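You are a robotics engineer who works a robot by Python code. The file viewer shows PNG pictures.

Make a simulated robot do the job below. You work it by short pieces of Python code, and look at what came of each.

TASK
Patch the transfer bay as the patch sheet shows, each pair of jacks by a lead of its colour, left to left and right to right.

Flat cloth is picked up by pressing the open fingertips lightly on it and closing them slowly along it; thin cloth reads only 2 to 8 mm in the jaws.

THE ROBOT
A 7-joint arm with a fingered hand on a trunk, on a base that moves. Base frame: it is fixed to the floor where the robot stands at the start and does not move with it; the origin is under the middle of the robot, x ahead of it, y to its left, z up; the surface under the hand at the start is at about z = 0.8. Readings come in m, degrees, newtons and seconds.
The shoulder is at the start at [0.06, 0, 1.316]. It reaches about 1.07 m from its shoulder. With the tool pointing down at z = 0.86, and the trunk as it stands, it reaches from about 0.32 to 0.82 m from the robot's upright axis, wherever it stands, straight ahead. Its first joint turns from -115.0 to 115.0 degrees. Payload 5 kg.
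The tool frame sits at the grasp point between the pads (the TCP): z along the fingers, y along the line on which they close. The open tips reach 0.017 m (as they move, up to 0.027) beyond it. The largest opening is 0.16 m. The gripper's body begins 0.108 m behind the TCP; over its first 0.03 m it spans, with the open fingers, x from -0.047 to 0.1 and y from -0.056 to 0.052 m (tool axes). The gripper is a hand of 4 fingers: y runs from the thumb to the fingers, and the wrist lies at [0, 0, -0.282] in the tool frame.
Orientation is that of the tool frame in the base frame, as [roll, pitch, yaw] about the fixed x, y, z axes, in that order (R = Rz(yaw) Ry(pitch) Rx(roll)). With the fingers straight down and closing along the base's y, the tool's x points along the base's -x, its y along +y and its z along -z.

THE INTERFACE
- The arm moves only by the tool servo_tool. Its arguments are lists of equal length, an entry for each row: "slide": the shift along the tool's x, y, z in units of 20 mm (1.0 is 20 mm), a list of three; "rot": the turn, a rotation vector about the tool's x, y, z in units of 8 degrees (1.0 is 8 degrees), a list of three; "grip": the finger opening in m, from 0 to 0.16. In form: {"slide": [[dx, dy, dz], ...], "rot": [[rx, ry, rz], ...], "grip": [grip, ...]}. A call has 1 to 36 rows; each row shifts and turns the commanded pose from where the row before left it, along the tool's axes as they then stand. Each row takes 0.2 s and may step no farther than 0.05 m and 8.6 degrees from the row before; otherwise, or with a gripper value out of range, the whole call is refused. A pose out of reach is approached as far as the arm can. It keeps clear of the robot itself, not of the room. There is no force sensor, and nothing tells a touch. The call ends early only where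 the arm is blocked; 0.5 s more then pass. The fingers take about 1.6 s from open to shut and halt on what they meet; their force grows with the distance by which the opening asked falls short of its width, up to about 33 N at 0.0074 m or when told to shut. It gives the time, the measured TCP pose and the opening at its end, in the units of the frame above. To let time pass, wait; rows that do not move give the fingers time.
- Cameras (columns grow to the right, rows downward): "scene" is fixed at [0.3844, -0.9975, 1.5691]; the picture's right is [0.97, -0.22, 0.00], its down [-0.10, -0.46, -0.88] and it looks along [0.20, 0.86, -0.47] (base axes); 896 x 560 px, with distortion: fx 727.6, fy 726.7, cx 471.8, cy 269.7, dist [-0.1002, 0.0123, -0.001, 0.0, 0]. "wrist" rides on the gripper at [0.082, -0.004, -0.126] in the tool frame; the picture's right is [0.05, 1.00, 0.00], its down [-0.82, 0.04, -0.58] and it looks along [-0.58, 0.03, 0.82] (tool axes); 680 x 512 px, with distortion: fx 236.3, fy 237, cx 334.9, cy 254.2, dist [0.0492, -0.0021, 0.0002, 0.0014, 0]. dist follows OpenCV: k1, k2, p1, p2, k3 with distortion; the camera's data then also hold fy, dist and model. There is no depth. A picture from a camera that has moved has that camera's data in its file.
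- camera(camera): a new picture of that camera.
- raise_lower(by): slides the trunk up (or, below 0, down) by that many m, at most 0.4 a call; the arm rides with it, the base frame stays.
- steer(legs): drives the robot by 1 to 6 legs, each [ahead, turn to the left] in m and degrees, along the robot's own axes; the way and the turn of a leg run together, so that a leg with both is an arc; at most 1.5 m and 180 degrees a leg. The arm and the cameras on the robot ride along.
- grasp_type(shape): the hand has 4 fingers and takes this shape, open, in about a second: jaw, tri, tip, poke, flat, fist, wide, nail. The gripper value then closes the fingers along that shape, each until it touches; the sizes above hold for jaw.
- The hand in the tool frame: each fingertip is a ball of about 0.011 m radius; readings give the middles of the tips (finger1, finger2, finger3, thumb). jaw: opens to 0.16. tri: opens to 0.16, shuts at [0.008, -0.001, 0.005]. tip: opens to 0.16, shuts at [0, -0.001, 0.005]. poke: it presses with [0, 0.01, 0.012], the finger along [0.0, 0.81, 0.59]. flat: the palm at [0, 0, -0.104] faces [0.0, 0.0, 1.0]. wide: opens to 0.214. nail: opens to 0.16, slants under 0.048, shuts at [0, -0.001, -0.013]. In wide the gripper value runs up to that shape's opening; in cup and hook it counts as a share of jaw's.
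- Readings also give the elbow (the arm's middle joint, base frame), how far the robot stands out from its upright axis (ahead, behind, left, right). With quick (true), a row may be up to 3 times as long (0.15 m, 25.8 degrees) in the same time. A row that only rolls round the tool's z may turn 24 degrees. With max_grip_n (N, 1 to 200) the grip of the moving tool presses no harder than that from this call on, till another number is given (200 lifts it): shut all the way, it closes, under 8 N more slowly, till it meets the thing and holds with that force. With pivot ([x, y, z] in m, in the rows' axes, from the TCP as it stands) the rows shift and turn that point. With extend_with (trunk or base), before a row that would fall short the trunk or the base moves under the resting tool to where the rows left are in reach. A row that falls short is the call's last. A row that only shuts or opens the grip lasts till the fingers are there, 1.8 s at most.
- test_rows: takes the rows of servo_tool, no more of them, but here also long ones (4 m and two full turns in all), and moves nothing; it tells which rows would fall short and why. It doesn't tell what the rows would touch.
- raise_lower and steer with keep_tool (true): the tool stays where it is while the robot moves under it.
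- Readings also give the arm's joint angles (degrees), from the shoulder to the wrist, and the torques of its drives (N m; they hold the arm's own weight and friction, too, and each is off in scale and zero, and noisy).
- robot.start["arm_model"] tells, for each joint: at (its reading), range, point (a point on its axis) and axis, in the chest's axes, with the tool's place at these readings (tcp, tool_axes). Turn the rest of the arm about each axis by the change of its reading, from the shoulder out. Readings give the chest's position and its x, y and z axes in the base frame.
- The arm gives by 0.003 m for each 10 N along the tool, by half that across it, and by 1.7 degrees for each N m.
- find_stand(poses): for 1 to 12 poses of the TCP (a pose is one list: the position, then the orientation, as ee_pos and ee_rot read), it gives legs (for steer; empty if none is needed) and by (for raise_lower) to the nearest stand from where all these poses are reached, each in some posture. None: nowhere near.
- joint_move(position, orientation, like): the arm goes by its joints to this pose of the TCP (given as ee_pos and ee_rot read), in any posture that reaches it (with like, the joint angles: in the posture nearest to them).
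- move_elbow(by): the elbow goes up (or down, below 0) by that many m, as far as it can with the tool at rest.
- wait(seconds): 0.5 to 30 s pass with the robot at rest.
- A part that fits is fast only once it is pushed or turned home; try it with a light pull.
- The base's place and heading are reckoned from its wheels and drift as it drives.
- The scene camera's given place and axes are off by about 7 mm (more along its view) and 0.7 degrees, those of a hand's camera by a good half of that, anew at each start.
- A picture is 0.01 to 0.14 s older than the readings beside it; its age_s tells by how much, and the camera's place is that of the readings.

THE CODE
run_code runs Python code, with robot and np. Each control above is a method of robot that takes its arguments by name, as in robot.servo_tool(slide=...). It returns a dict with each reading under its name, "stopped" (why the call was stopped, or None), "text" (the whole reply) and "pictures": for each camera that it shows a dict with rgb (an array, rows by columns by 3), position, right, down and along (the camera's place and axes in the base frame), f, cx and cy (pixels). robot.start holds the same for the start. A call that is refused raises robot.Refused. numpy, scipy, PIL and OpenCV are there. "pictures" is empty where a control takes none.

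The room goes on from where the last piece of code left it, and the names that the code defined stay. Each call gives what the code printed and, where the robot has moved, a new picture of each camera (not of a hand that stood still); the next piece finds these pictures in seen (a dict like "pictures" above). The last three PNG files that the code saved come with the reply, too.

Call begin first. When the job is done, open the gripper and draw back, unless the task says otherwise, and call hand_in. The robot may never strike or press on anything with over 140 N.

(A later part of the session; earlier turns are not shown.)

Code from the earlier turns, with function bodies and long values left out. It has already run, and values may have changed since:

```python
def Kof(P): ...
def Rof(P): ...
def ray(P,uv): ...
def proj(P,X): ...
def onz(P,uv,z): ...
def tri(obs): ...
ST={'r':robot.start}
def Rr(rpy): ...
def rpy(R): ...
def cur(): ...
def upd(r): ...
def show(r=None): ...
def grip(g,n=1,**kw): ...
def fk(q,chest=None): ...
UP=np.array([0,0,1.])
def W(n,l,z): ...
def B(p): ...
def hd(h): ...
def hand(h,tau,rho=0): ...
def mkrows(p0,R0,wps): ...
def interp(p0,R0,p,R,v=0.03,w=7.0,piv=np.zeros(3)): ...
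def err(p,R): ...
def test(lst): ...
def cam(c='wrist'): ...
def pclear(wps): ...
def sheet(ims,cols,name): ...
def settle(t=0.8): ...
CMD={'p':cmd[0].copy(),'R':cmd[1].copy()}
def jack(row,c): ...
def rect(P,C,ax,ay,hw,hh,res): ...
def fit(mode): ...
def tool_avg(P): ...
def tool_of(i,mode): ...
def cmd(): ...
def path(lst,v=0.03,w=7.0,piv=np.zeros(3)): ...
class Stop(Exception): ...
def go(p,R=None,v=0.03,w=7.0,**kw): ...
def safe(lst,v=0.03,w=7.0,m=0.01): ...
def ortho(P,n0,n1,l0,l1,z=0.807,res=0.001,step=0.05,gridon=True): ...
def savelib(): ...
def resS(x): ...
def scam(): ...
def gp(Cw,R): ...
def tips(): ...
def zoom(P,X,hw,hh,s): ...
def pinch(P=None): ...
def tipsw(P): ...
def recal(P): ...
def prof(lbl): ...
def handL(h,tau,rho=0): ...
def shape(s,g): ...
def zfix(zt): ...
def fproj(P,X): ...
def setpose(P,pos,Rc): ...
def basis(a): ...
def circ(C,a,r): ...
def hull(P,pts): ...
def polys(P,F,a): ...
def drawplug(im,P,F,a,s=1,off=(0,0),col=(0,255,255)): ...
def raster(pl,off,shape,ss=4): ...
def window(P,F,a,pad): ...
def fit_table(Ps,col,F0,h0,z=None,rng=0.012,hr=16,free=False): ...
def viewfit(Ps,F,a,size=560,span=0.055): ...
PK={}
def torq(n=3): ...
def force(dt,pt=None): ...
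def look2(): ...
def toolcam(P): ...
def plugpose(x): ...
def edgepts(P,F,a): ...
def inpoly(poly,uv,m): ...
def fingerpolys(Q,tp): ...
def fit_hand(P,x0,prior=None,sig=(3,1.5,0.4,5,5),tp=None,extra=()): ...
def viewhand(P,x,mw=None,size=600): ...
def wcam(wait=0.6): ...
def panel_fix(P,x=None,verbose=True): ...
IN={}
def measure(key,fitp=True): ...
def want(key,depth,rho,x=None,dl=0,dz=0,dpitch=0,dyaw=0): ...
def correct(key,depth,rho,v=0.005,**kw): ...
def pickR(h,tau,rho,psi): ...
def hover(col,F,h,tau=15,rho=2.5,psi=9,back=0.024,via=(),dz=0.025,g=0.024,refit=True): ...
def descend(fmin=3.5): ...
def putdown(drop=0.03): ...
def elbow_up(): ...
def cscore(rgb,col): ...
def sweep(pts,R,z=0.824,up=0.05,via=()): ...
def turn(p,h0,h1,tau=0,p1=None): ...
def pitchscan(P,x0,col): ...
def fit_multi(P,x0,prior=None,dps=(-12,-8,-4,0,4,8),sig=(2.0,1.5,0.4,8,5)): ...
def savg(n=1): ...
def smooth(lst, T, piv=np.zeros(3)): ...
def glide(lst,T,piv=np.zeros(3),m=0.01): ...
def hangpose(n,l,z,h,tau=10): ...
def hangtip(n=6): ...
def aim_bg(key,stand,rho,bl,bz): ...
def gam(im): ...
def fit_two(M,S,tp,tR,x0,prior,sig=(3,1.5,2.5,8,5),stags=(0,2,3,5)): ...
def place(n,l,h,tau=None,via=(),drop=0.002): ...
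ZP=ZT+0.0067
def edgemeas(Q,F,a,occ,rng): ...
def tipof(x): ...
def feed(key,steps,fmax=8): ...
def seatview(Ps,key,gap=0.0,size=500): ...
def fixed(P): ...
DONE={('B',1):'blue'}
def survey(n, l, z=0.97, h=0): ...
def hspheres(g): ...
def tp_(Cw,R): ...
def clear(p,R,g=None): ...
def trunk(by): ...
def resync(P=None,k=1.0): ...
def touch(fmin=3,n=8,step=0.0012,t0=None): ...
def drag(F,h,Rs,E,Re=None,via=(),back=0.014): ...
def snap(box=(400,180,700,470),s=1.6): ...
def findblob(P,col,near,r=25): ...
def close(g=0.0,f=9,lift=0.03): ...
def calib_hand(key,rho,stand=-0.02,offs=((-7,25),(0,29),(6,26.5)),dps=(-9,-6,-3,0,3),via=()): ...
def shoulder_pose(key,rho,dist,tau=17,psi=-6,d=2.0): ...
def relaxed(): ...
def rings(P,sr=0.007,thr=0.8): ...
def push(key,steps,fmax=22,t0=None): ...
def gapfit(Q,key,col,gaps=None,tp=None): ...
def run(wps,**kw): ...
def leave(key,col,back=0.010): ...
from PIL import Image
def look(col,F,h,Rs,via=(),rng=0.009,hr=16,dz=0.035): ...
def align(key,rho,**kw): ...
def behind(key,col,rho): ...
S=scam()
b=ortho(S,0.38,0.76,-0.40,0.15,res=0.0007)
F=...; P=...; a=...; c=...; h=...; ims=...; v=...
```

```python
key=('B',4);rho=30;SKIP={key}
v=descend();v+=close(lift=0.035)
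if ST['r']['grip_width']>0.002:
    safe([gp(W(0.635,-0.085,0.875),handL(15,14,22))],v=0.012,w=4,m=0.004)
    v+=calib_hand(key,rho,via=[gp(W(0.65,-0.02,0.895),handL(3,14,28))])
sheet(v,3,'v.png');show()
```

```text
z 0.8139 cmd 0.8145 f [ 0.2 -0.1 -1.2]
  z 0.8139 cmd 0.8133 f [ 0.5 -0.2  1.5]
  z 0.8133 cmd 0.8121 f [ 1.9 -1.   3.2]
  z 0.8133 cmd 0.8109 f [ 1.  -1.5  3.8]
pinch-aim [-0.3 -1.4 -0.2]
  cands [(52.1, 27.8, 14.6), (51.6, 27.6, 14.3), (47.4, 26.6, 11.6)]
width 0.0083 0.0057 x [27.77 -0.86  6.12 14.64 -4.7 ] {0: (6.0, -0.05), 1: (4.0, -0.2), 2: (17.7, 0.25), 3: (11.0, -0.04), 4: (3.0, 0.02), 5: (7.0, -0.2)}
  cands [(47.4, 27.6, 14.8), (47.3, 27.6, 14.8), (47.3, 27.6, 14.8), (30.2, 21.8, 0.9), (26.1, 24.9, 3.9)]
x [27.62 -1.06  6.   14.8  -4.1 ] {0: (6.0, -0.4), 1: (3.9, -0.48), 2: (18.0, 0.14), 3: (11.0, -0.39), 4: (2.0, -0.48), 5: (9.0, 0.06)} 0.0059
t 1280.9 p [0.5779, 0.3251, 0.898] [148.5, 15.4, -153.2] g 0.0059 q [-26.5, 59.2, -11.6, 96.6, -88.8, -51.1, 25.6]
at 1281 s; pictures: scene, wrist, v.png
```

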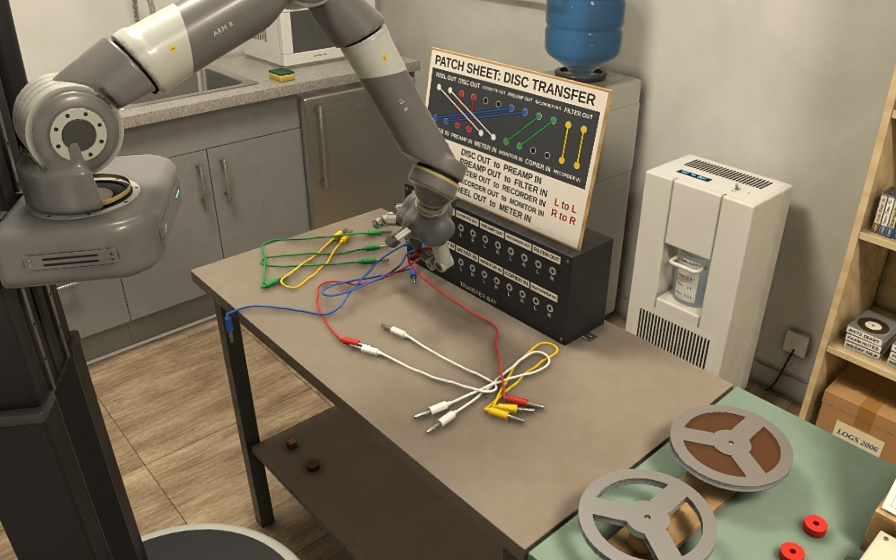

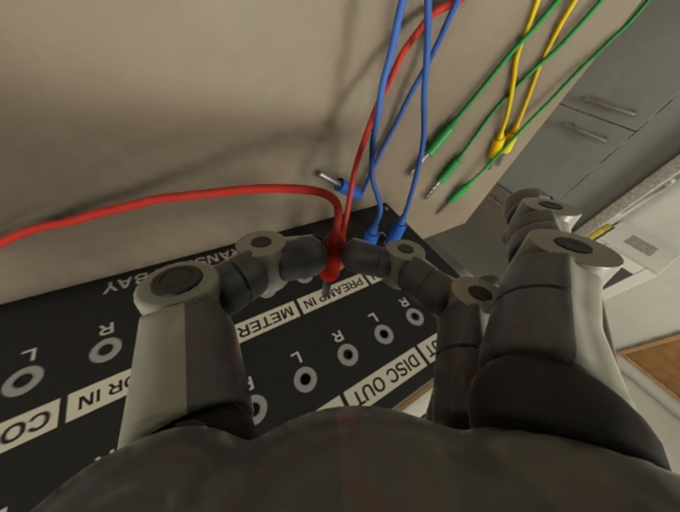

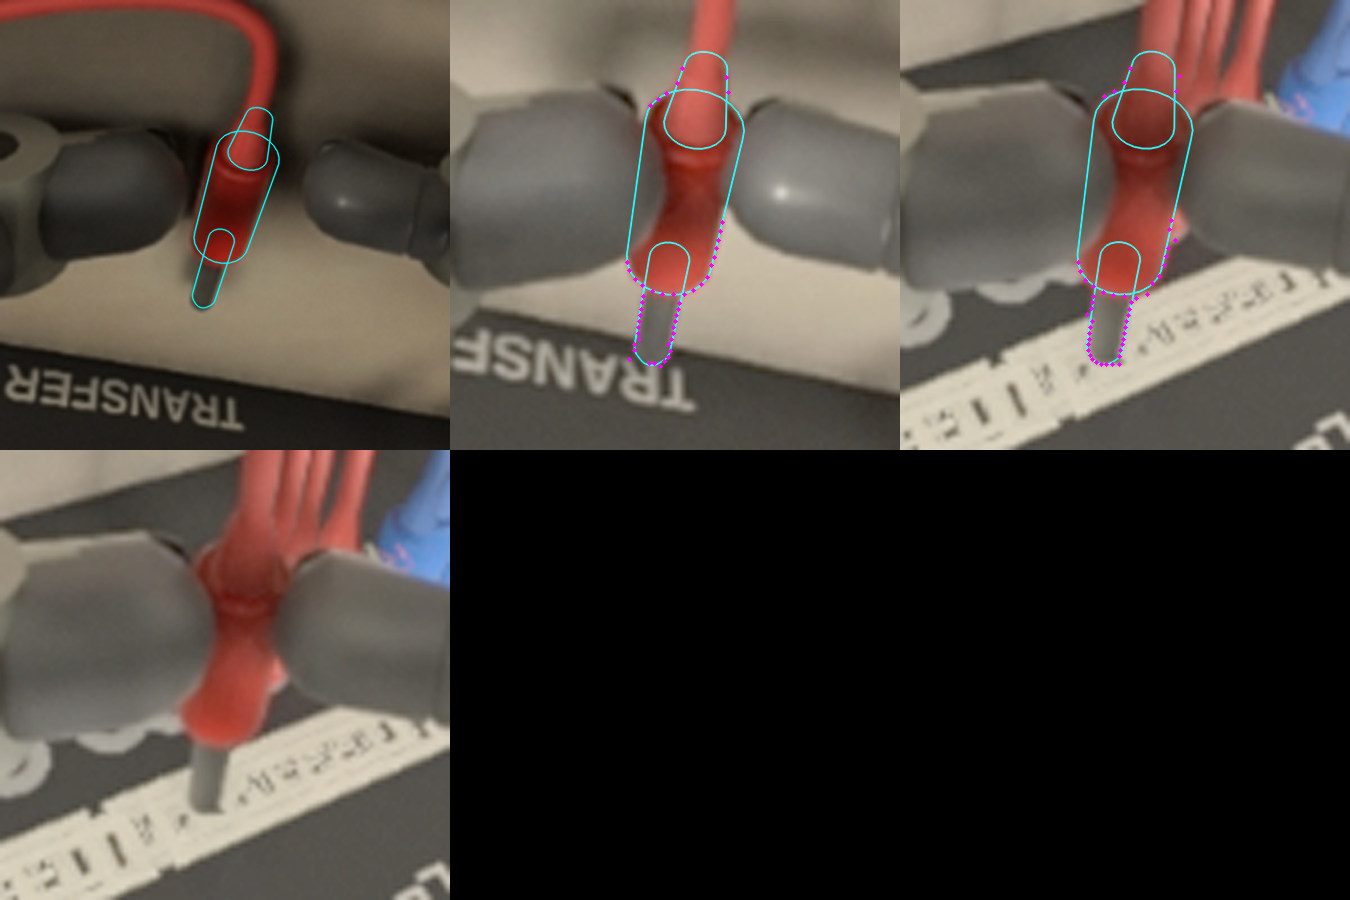

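```python
def stage1(key,col,rho,dpitch=0,yaw=-4.5,pitch=12):
    v=align(key,rho,dpitch=dpitch)
    for s in (5,4):
        v+=feed(key,[s],fmax=5)
        f=force(torq(2)-IN['t0'])
        if f[0]<-2.0 and IN['e'][0]<5: print('EARLY CONTACT');return False,v
    x=IN['x'].copy();x[3]=max(x[3],pitch);x[4]=min(x[4],yaw)
    if abs(x-IN['x']).max()>1:
        x[0]+=0.1*(x[3]-IN['x'][3]);IN['x']=x;correct(key,0.007,rho,v=0.002);v.append(measure(key,False));IN['t0']=torq(3)
    for i in range(5):
        if IN['e'][0]>12.3 or clear(IN['p'],IN['R'])[0][0]<0.0045: break
        v+=feed(key,[2.5 if IN['e'][0]<9 else 2],fmax=6)
    P=IN['P'];g=gapfit(fixed(P),key,col);print('gap',g)
    return True,v
ok,v=stage1(key,'red',rho)
sheet([gam(i) for i in v],3,'v.png')
```

```text
rings T3 B5 B8  corr [-1.03  0.98 -0.45] rms 0.01
  x [27.62 -1.06  6.   14.8  -4.1 ] tip-hole [-13.17   1.4   -1.17] axis deg [0.2 0.6] 
  rings T3 T4 B5 B8  corr [ 0.38  0.35 -0.29] rms 0.08
  x [27.62 -1.06  6.   14.8  -4.1 ] tip-hole [-3.2  -0.1   0.71] axis deg [0.3 0.2] 
  rings T3 T4 B5 B8  corr [-0.75  0.45  0.13] rms 0.07
  x [27.62 -1.06  6.   14.8  -4.1 ] tip-hole [-2.96 -0.14  0.09] axis deg [ 0.  -0.4] 
  rings T3 T4 B5 B8  corr [-0.33  0.74 -0.62] rms 0.1
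  x [27.62 -1.06  6.   14.8  -4.1 ] tip-hole [ 1.34 -0.57  1.46] axis deg [-0.  -0.4] 
force [-0.5  0.2 -0. ] 0.0059 clear [(18.6, 's3/bay'), (31.2, 's3k/bay')]
  rings T4 B5 B8  corr [-0.34  0.37 -1.34] rms 0.02
  x [27.62 -1.06  6.   14.8  -4.1 ] tip-hole [ 6.15 -0.27  1.57] axis deg [-0.1 -0.5] 
force [ 0.  -0.  -0.2] 0.0059 clear [(13.7, 's3/bay'), (26.3, 's3k/bay')]
  rings T4 B5 B8  corr [-0.09  0.95 -0.73] rms 0.02
  x [27.62 -1.06  6.   14.8  -4.1 ] tip-hole [ 8.88 -1.36  1.  ] axis deg [-0.1 -0.4] 
force [-0.4  0.2  0.1] 0.0059 clear [(11.0, 's3/bay'), (23.6, 's3k/bay')]
  rings T4 B5 B8  corr [-0.2   1.17 -0.94] rms 0.03
  x [27.62 -1.06  6.   14.8  -4.1 ] tip-hole [10.43 -1.67  0.64] axis deg [-0.1 -0.4] 
force [-2.5  0.8 -0.2] 0.0059 clear [(9.4, 's3/bay'), (22.0, 's3k/bay')]
  rings T4 B5 B8  corr [ 0.11  1.85 -1.15] rms 0.02
  x [27.62 -1.06  6.   14.8  -4.1 ] tip-hole [11.54 -1.91  0.54] axis deg [-0.1 -0.4] 
force [-3.3 -0.  -0.9] 0.0061 clear [(8.3, 's3/bay'), (20.9, 's3k/bay')]
  rings T4 B5 B8  corr [0.14 0.57 0.57] rms 0.01
  x [27.62 -1.06  6.   14.8  -4.1 ] tip-hole [13.69 -1.68  0.2 ] axis deg [-0.1 -0.4] 
force [-5.8  0.1 -1.1] 0.0057 clear [(6.1, 's3/bay'), (18.7, 's3k/bay')]
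  rings T4 B5 B8  corr [0.14 0.57 0.57] rms 0.01
gap 17.5
at 1305 s; pictures: scene, wrist, v.png
```

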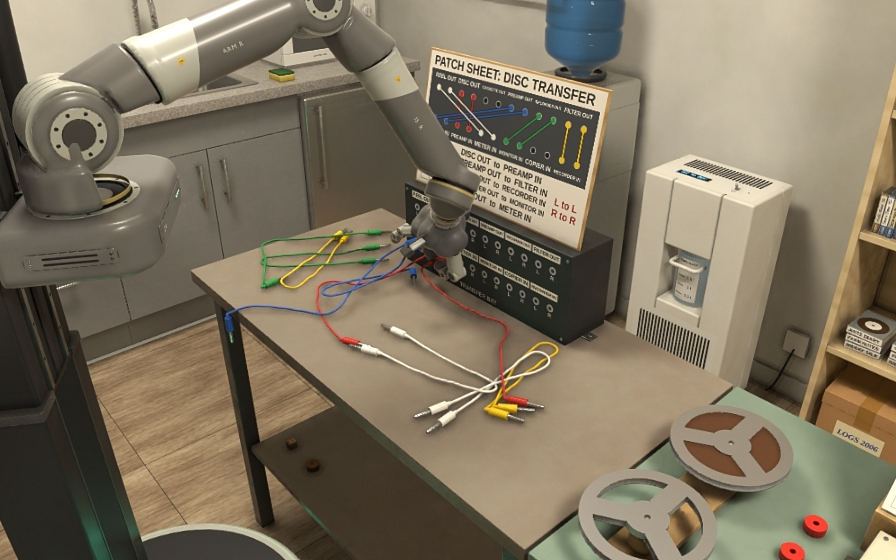

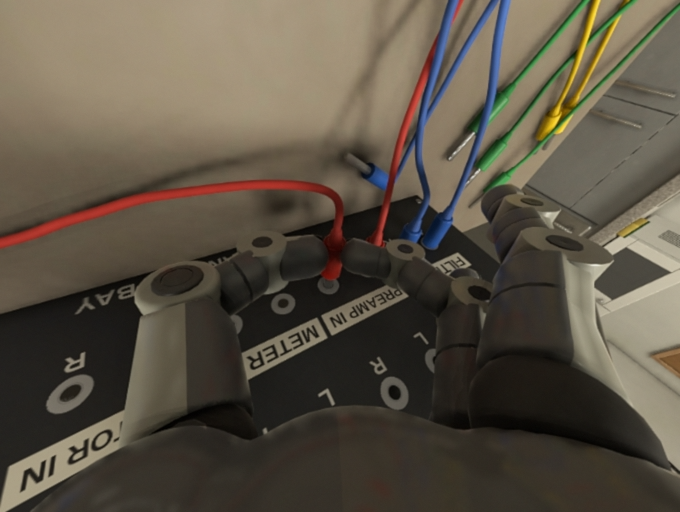

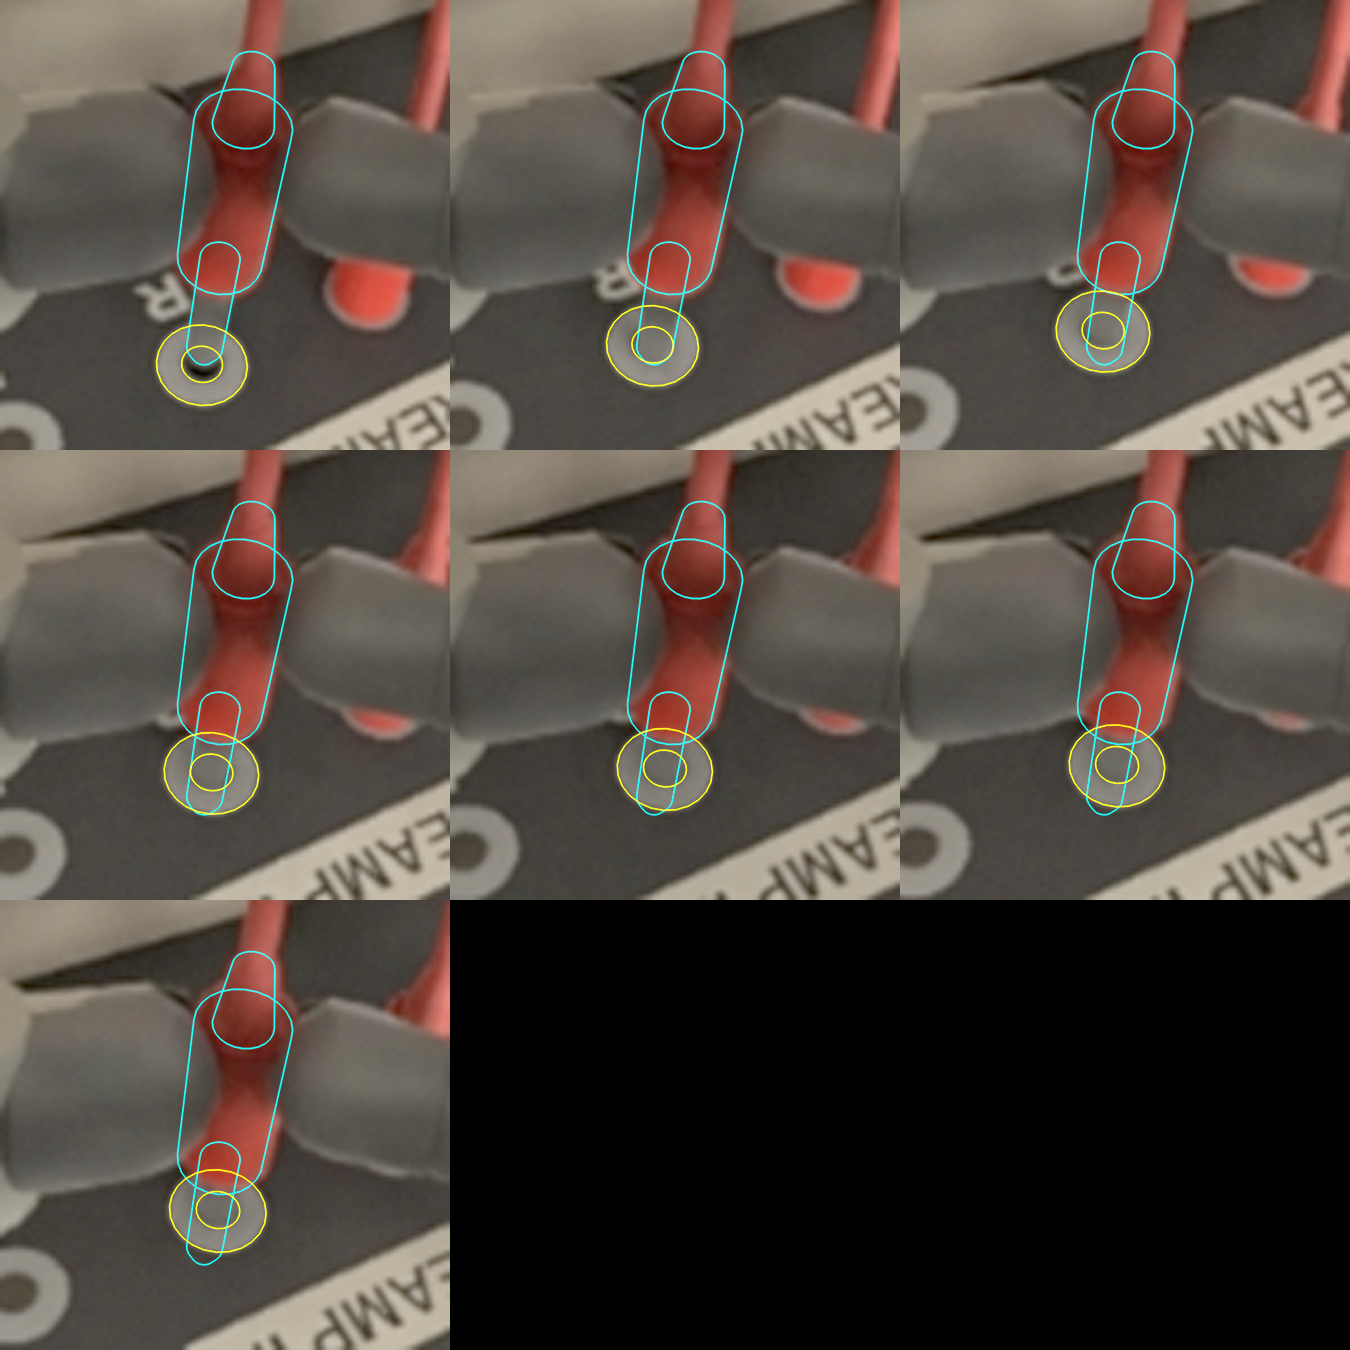

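```python
def stage2(key,col,rho,v=None):
    relaxed();g,v=behind(key,col,rho)
    if g>23: print('gap too large');return False,v
    t0=torq(3);log=[]
    for i in range(16):
        e=log[-1][0] if log else -60
        Q,l=push(key,[3 if e<-44.5 else 2],fmax=30,t0=t0);log+=l
        e,f=log[-1]
        if e>-42.8 and -f>14.5 and e-log[-2][0]<0.9: break
        if -f>19 or e>-38.5: print('UNEXPECTED');return False,v+seatview([Q],key,size=450)
    v+=leave(key,col);return True,v
ok,v=stage2(key,'red',rho)
sheet(v,4,'v.png');print(ok,DONE)
```

```text
rings T4 B5 B8  corr [-0.82  1.22 -0.82] rms 0.02
  rings T3 B5 B8  corr [0.78 1.22 0.39] rms 0.02
gap 19.5 off [ 0.0912 -0.0703 -0.9087]
  rings T3 B5 B8  corr [-0.61  0.56 -0.64] rms 0.07
pinch [-60.4  -0.1   1. ] 0.0
  pinch [-58.2  -0.1   0.8] f [-0.8  0.1  0.1] w 0.0 clr [(25, 's3/bay')] 3
  pinch [-55.1  -0.3   0.9] f [-0.9  0.5 -0.6] w 0.0 clr [(21, 's3/bay')] 2
  pinch [-53.4  -0.8   1.7] f [-4.2  0.5 -0.4] w 0.0 clr [(20, 's3/bay')] 3
  pinch [-52.6  -0.5   1. ] f [-6.8  0.7 -0. ] w 0.0 clr [(19, 's3/bay')] 2
  pinch [-51.4  -0.6   0.9] f [-11.8   1.1   0.4] w 0.0 clr [(17, 's3/bay')] 2
  pinch [-47.5  -0.7   1.3] f [-9.8  1.7  0.3] w 0.0 clr [(14, 's3/bay')] 3
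  pinch [-45.6  -0.7   1.2] f [-9.4  1.9 -0.2] w 0.0 clr [(12, 's3/bay')] 3
  pinch [-41.8  -0.9   1.4] f [-8.5  1.1 -0.3] w 0.0 clr [(8, 's3/bay')] 3
  pinch [-41.3  -1.    1.8] f [-12.2   1.6  -1.2] w 0.0 clr [(8, 's3/bay')] 3
  pinch [-41.   -0.9   1.4] f [-17.5   1.3   0.3] w 0.0 clr [(7, 's3/bay')] 3
  rings T2 T3 T4 T5 T6 T9 T10 B8 B9 B10 B11  corr [-0.85  0.63 -0.38] rms 0.05
gap wrist 3.0 scene 3.0
True {('B', 1): 'blue', ('B', 2): 'blue', ('B', 3): 'red', ('B', 4): 'red'}
at 1336 s; pictures: scene, wrist, v.png
```

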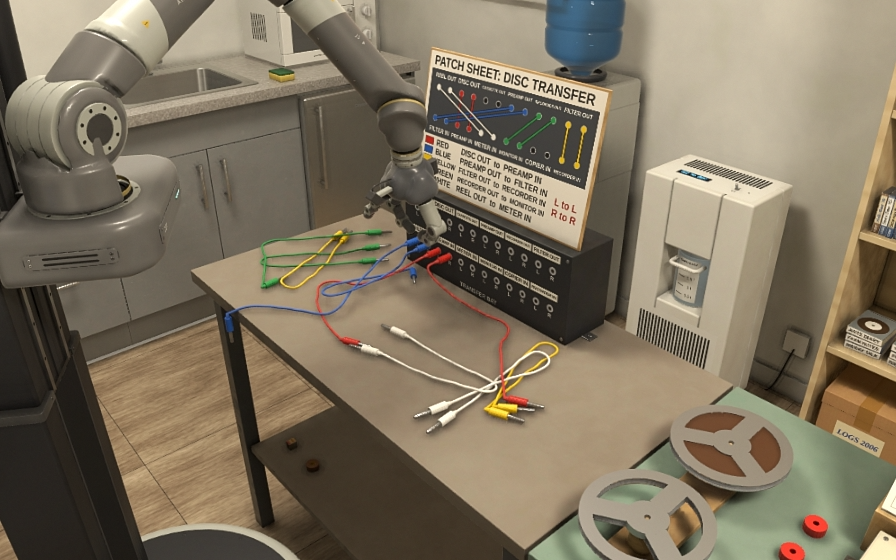

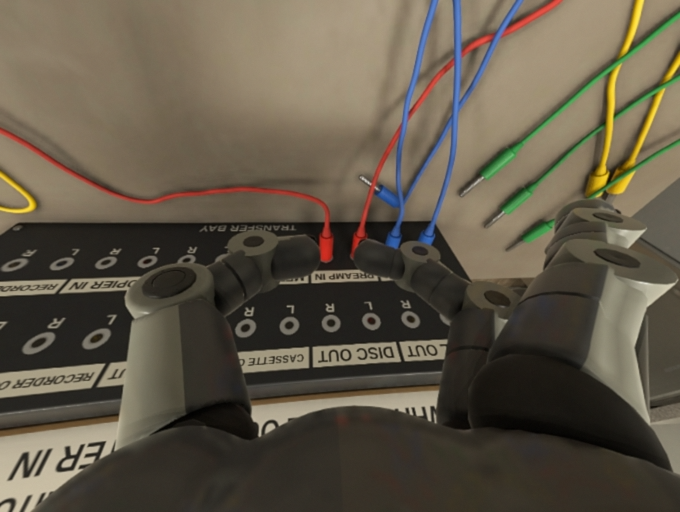

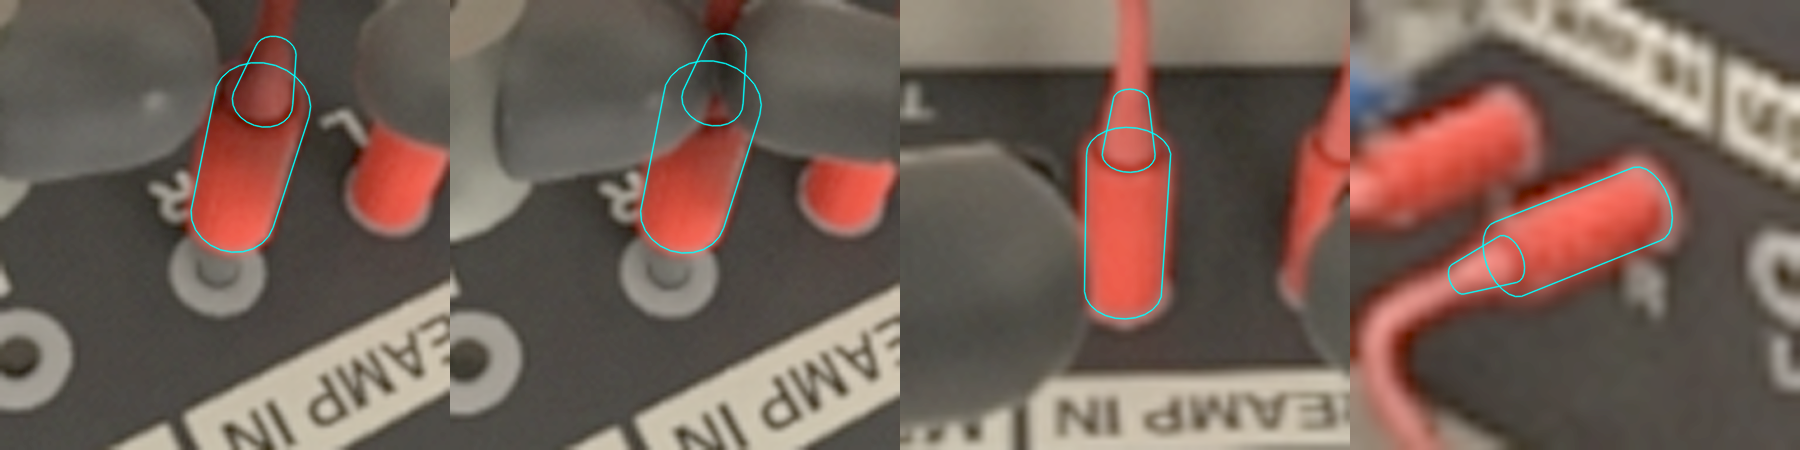

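```python
safe([(W(0.60,-0.12,0.95),handL(0,5))]);shape('tip',0.004);elbow_up();resync()
safe([(W(0.565,-0.33,0.87),handL(0,0))]);P=wcam();resync(P)
a=ortho(P,0.42,0.66,-0.48,-0.20,res=0.00035,step=0.02)
Image.fromarray(gam(a)).save('o.png');show()
```

```text
t 1348.4 p [0.6571, -0.0028, 0.8691] [179.5, 0.4, -149.7] g 0.0044 q [-13.4, 61.8, -19.4, 88.0, -137.9, -41.3, 48.0]
at 1348 s; pictures: scene, wrist, o.png
```

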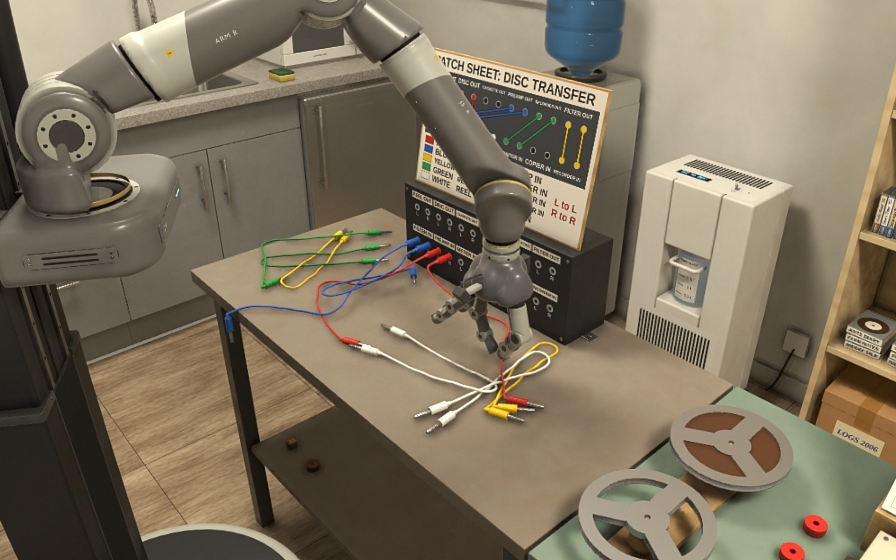

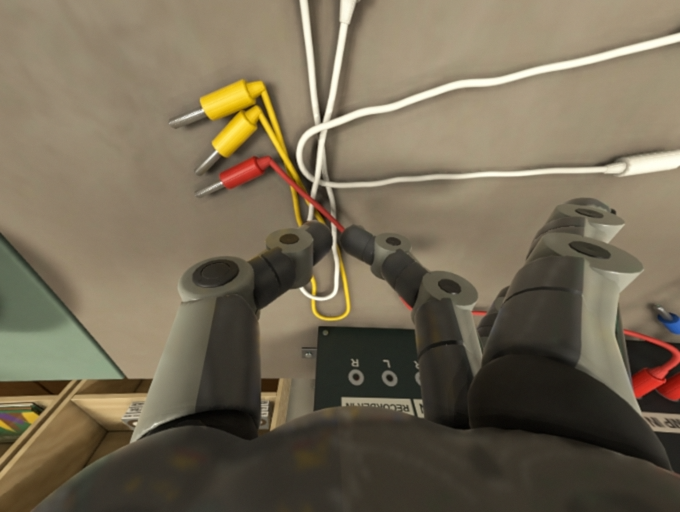

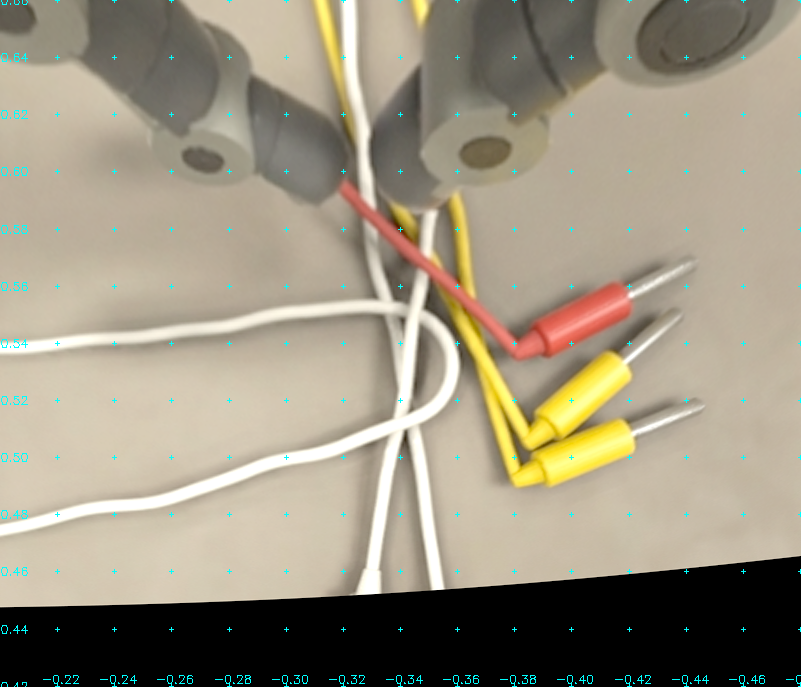

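```python
p0=W(0.53,-0.16,0.93)
safe([(W(0.555,-0.30,0.93),handL(0,0))]+turn(W(0.555,-0.30,0.93),0,105,0,p0));elbow_up();resync()
P=wcam(0);F,h,c,a=fit_table([P],'white',W(0.522,-0.085,ZP),100,rng=0.012,hr=8);print(B(F),h,c)
v=hover('white',F,h,tau=15,rho=3,psi=8,back=0.027)
sheet(v,1,'v.png');show()
```

```text
[ 0.5282 -0.11    0.8072] 96.99394994348735 -0.003945236088301588
fit [ 0.5233 -0.0838  0.8072] 101.1 -0.75 shift [-4.8921 26.2396  0.    ] off [2.9747 0.5004 1.0669] [-17.4, 62.1, -7.7, 97.0, -136.9, -41.9, -49.5]
t 1360.0 p [0.5277, 0.1477, 0.8273] [177.4, 15.1, -45.5] g 0.0238 q [-17.4, 62.1, -7.7, 97.0, -136.9, -41.9, -49.5]
at 1360 s; pictures: scene, wrist, v.png
```

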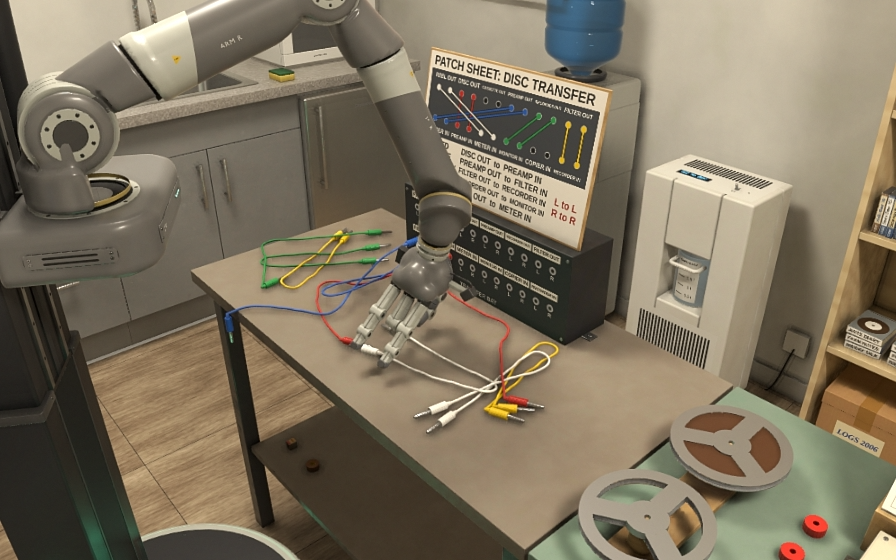

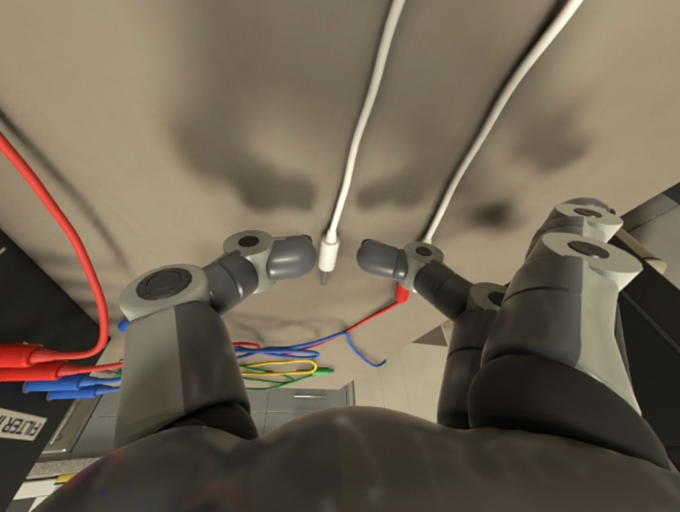

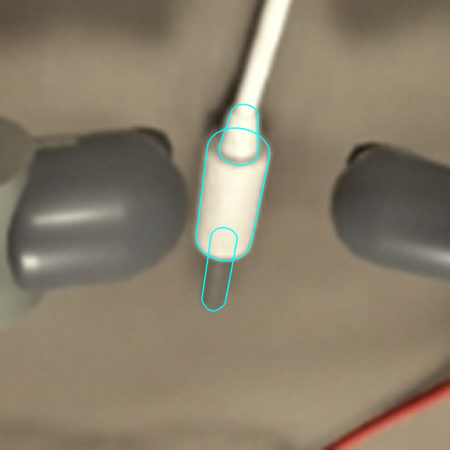

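```python
v=hover('white',PK['F'],PK['h'],tau=15,rho=3,psi=8,back=0.027)
v+=descend();v+=close(lift=0.035)
sheet(v,3,'v.png');show()
```

```text
fit [ 0.5232 -0.0847  0.8072] 101.1 -1.09 shift [-0.0732 -0.9603  0.    ] off [1.8537 0.3366 0.3742] [-20.1, 61.5, -7.4, 98.7, -137.6, -40.6, -51.2]
  z 0.8144 cmd 0.8145 f [ 0.2  0.7 -1.1]
  z 0.8131 cmd 0.8133 f [-0.2  0.8  2.7]
  z 0.8129 cmd 0.8121 f [-1.8  0.2  2.8]
  z 0.8127 cmd 0.8109 f [-2.  -0.1  6. ]
pinch-aim [-0.3 -0.3 -0.8]
  cands [(48.5, 27.3, 12.6), (48.4, 27.3, 12.6), (39.2, 29.3, 15.6)]
width 0.0079 0.0063 x [27.28 -0.76  6.23 12.63 -5.33] {0: (8.0, 0.17), 1: (4.0, 0.29), 2: (13.3, 0.2), 3: (11.0, 0.05), 4: (2.1, 0.85), 5: (6.6, -0.06)}
t 1376.5 p [0.5118, 0.1661, 0.8314] [177.5, 15.0, -41.4] g 0.0063 q [-20.3, 60.8, -7.9, 99.3, -137.0, -40.9, -51.6]
at 1377 s; pictures: scene, wrist, v.png
```

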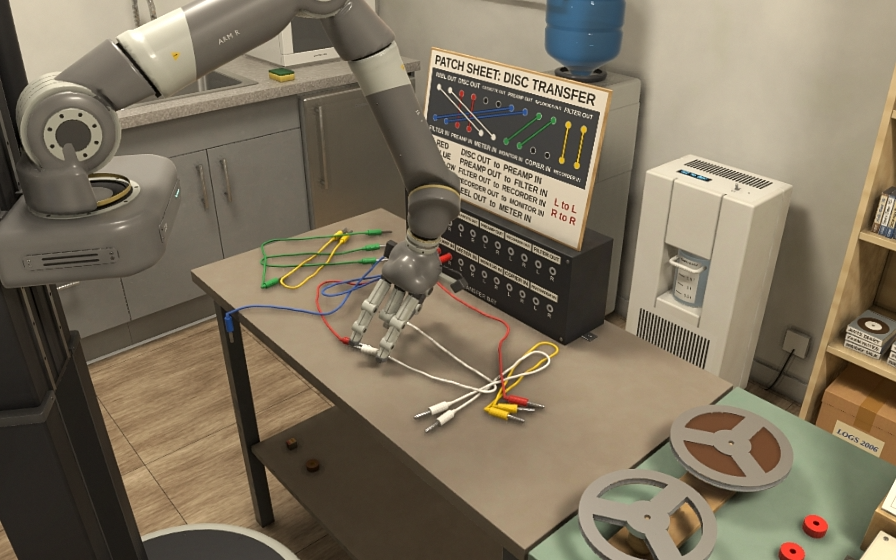

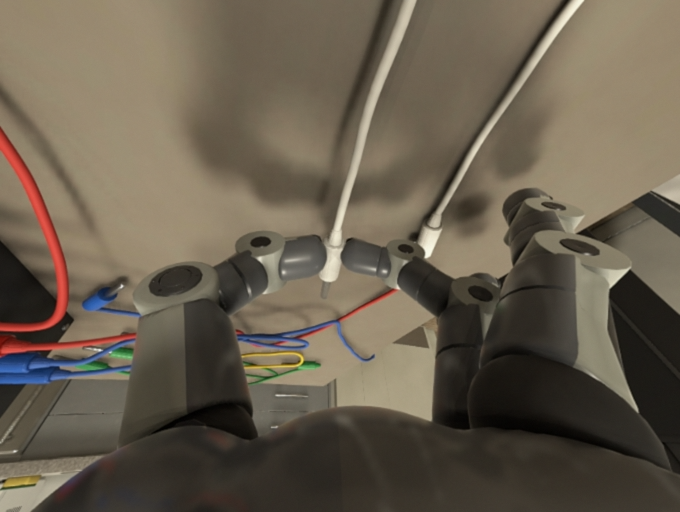

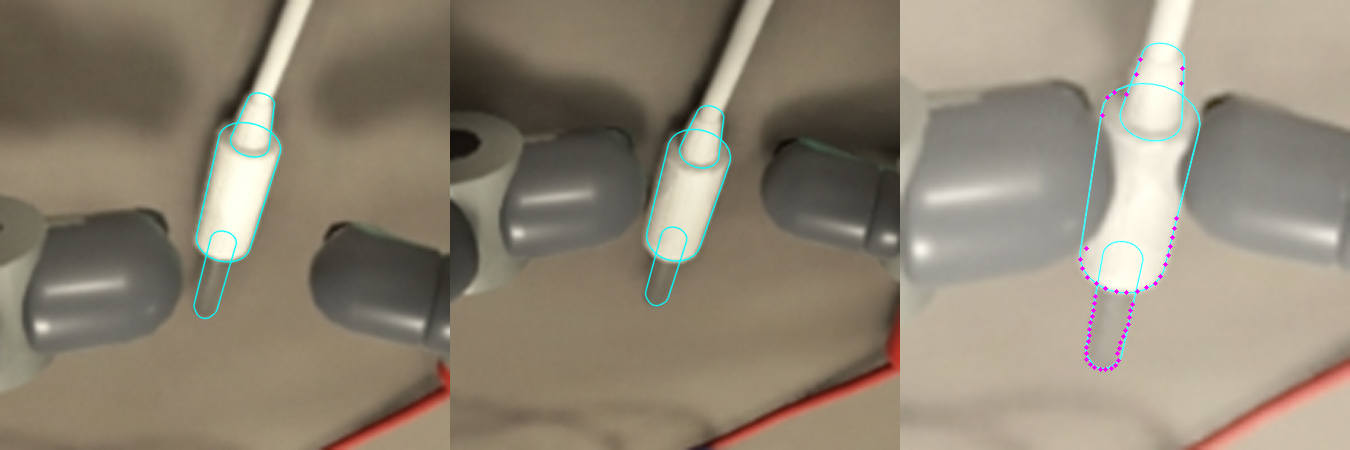

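```python
key=('B',5);rho=30;SKIP={key}
glide([gp(W(0.55,-0.06,0.875),handL(95,13,5)),gp(W(0.59,0.02,0.897),handL(85,13,8))],5,m=0.004);settle(0.5);ims=[snap((300,200,660,480),1.6)]
glide([gp(W(0.615,-0.02,0.90),handL(45,14,18)),gp(W(0.645,-0.05,0.897),handL(5,14,28))],5,m=0.004)
v=calib_hand(key,rho)
sheet(v,3,'v.png');sheet(ims,1,'o.png');show()
```

```text
cands [(24.5, 24.8, 2.6), (24.2, 26.9, 7.3), (21.5, 25.2, 3.1), (16.9, 31.0, 13.8), (13.0, 27.6, 16.1)]
x [24.8  -1.32  6.25  2.57 -5.27] {0: (1.2, 0.66), 1: (2.4, -0.26), 2: (15.3, -0.08), 3: (8.5, 0.02), 4: (0.0, -0.04), 5: (8.2, -0.26)} 0.0002
t 1393.7 p [0.5959, 0.2941, 0.8965] [149.0, 14.0, -152.1] g 0.0002 q [-19.3, 60.2, -6.8, 92.7, -100.0, -50.3, 30.5]
at 1394 s; pictures: scene, wrist, v.png, o.png
```

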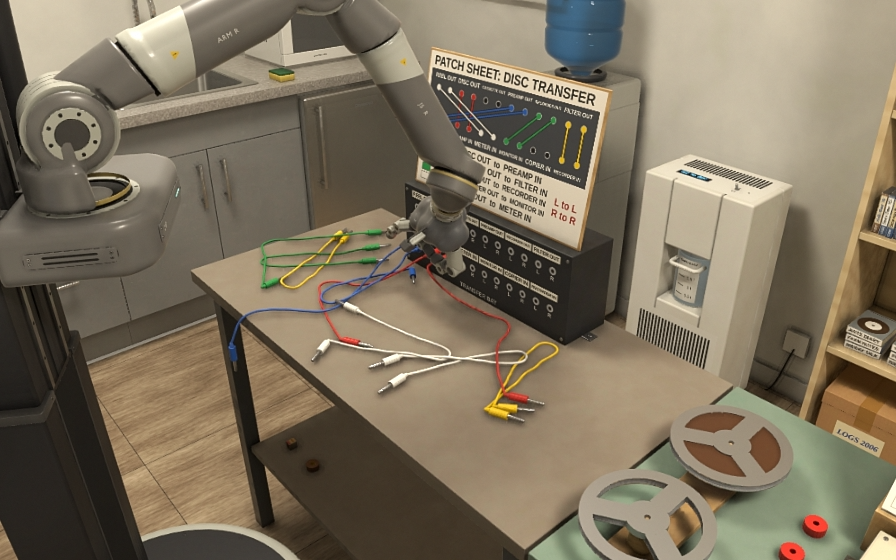

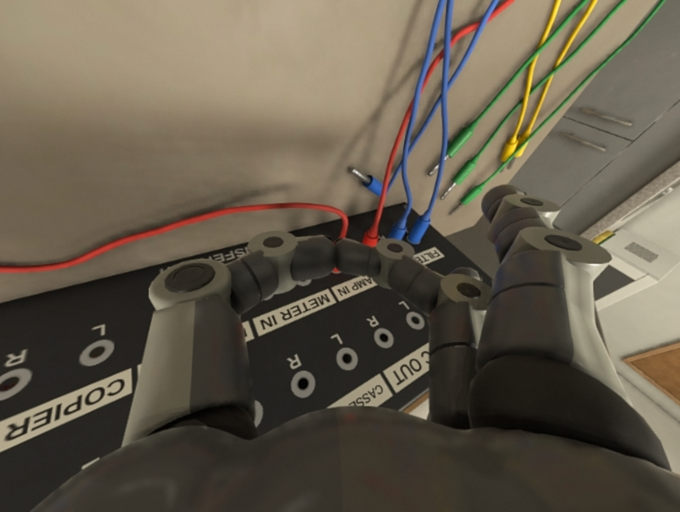

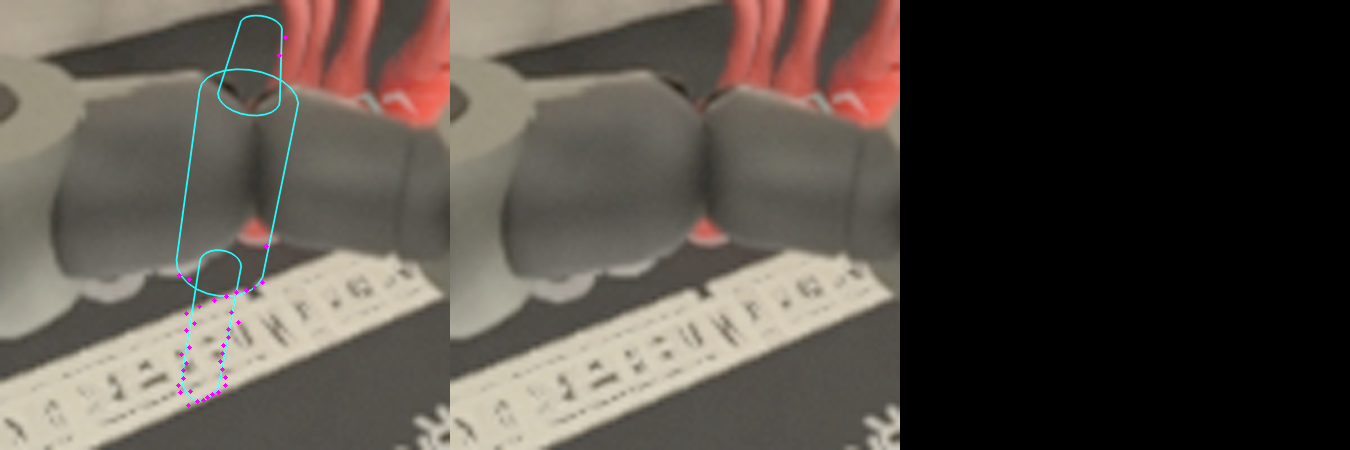

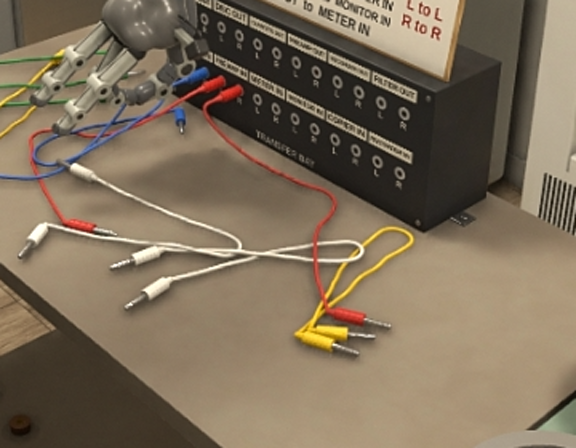

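```python
SKIP=set()
safe([gp(W(0.64,-0.06,0.94),handL(0,10,10))],v=0.015);shape('tip',0.004)
safe([(W(0.52,-0.08,0.93),handL(0,0))]);P=wcam();resync(P);S=scam()
a=ortho(P,0.32,0.76,-0.45,0.22,res=0.0008);b=ortho(S,0.32,0.76,-0.45,0.22,res=0.0008)
sheet([gam(a),b],2,'o.png');show()
```

```text
t 1403.5 p [0.4905, 0.1875, 0.9309] [179.7, 0.5, -149.8] g 0.004 q [-50.0, 47.1, -30.8, 116.7, -120.9, -34.4, 50.3]
at 1404 s; pictures: scene, wrist, o.png
```

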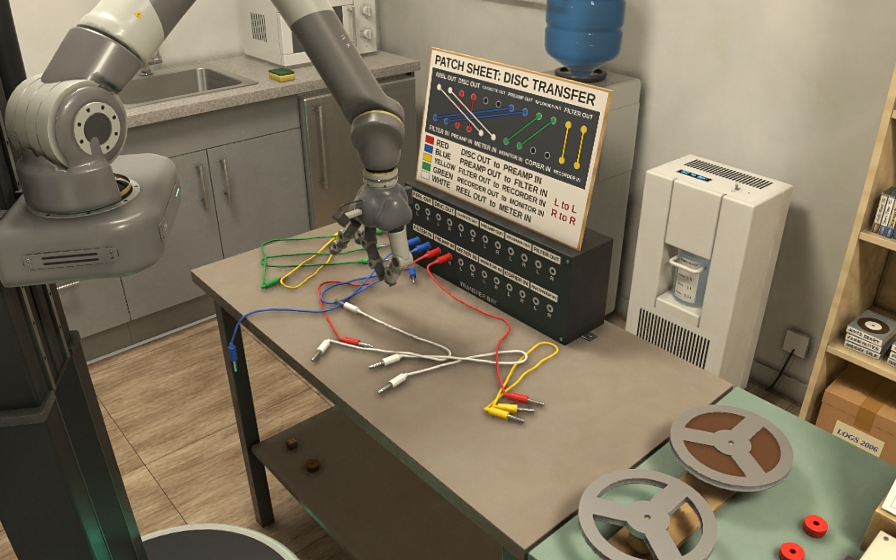

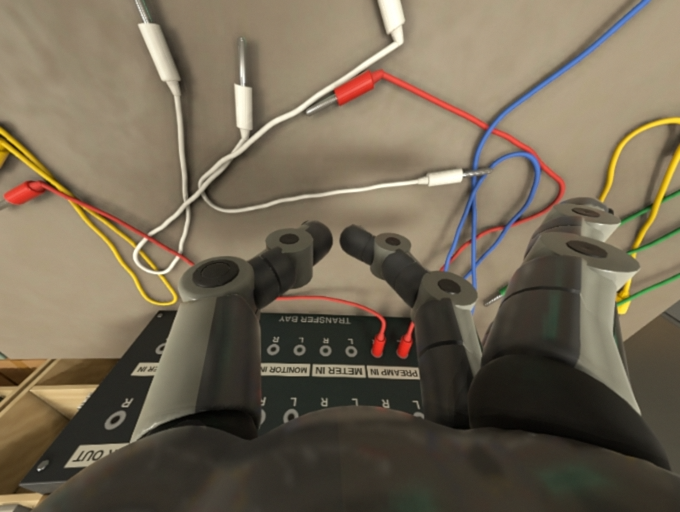

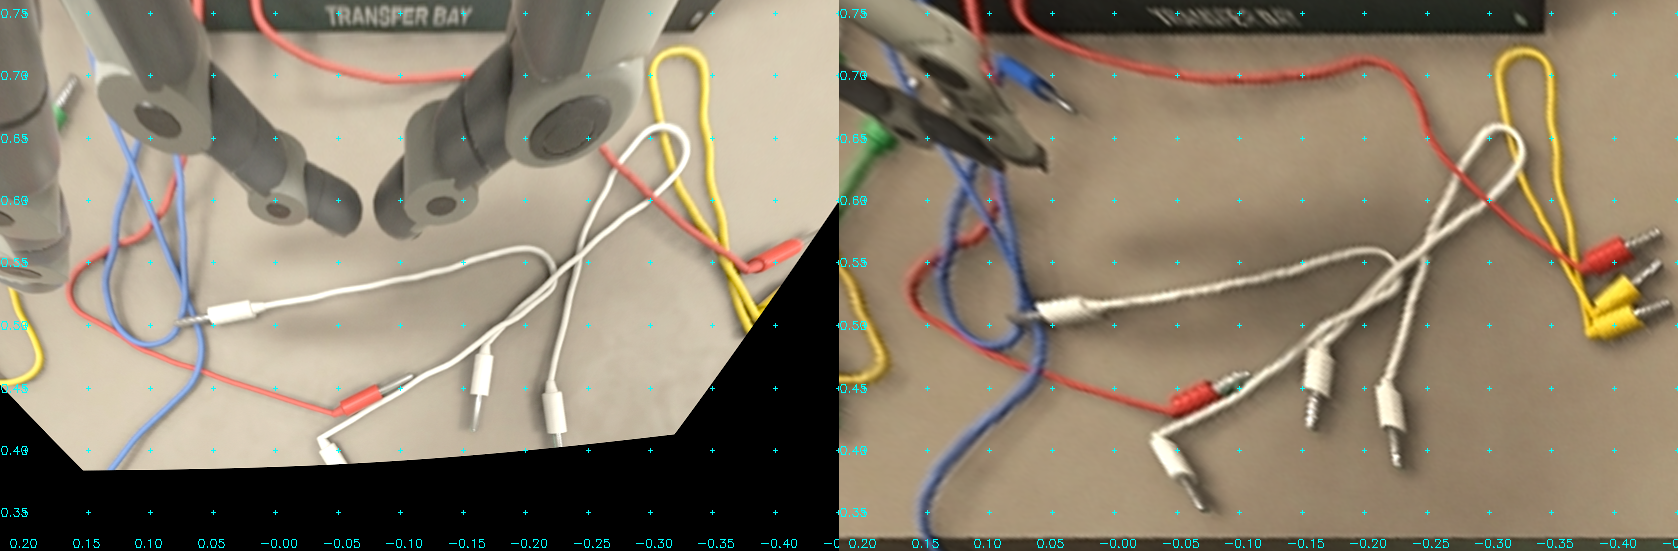

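```python
P=wcam(0);F,h,c,a=fit_table([P],'white',W(0.508,0.05,ZP),98,rng=0.009,hr=8);print(B(F),h,c)
p0=W(0.51,-0.02,0.93)
safe(turn(CMD['p'],0,h,0,p0));elbow_up();resync()
F,h,c,v=look('white',F,h,handL(h,0,0),rng=0.006,hr=8)
if c<-0.5:
    ims=drag(F,h,handL(h,0,0),(0.605,-0.065),handL(62,0,0),back=0.02)
    P=wcam(0);F,h,c,a=fit_table([P],'white',W(0.605,-0.065,ZP)+hd(62)*0.02,62,rng=0.015,hr=24);print(B(F),h,c)
    v+=viewfit([P],F,a,400)
sheet(v,2,'v.png');show()
```

```text
[0.5079 0.0506 0.8072] 100.52599160706755 -1.6236946068706555
look [0.5068 0.0497 0.8072] 102.4 -1.42
  z 0.8253 0.8259 [0.  0.4 0.2]
  z 0.8241 0.8252 [-0.1  0.1  0.1]
  z 0.8229 0.8238 [-0.   0.1  2.1]
  z 0.8217 0.8235 [0.3 0.2 2.4]
  z 0.8205 0.8222 [1.  0.9 4. ]
[ 0.589  -0.0319  0.8072] 71.39045497523306 -1.2588141840084524
t 1432.8 p [0.5571, 0.2448, 0.8822] [-180.0, 0.6, -88.1] g 0.0029 q [-45.5, 58.0, -25.2, 98.5, -127.6, -38.5, 2.2]
at 1433 s; pictures: scene, wrist, v.png
```

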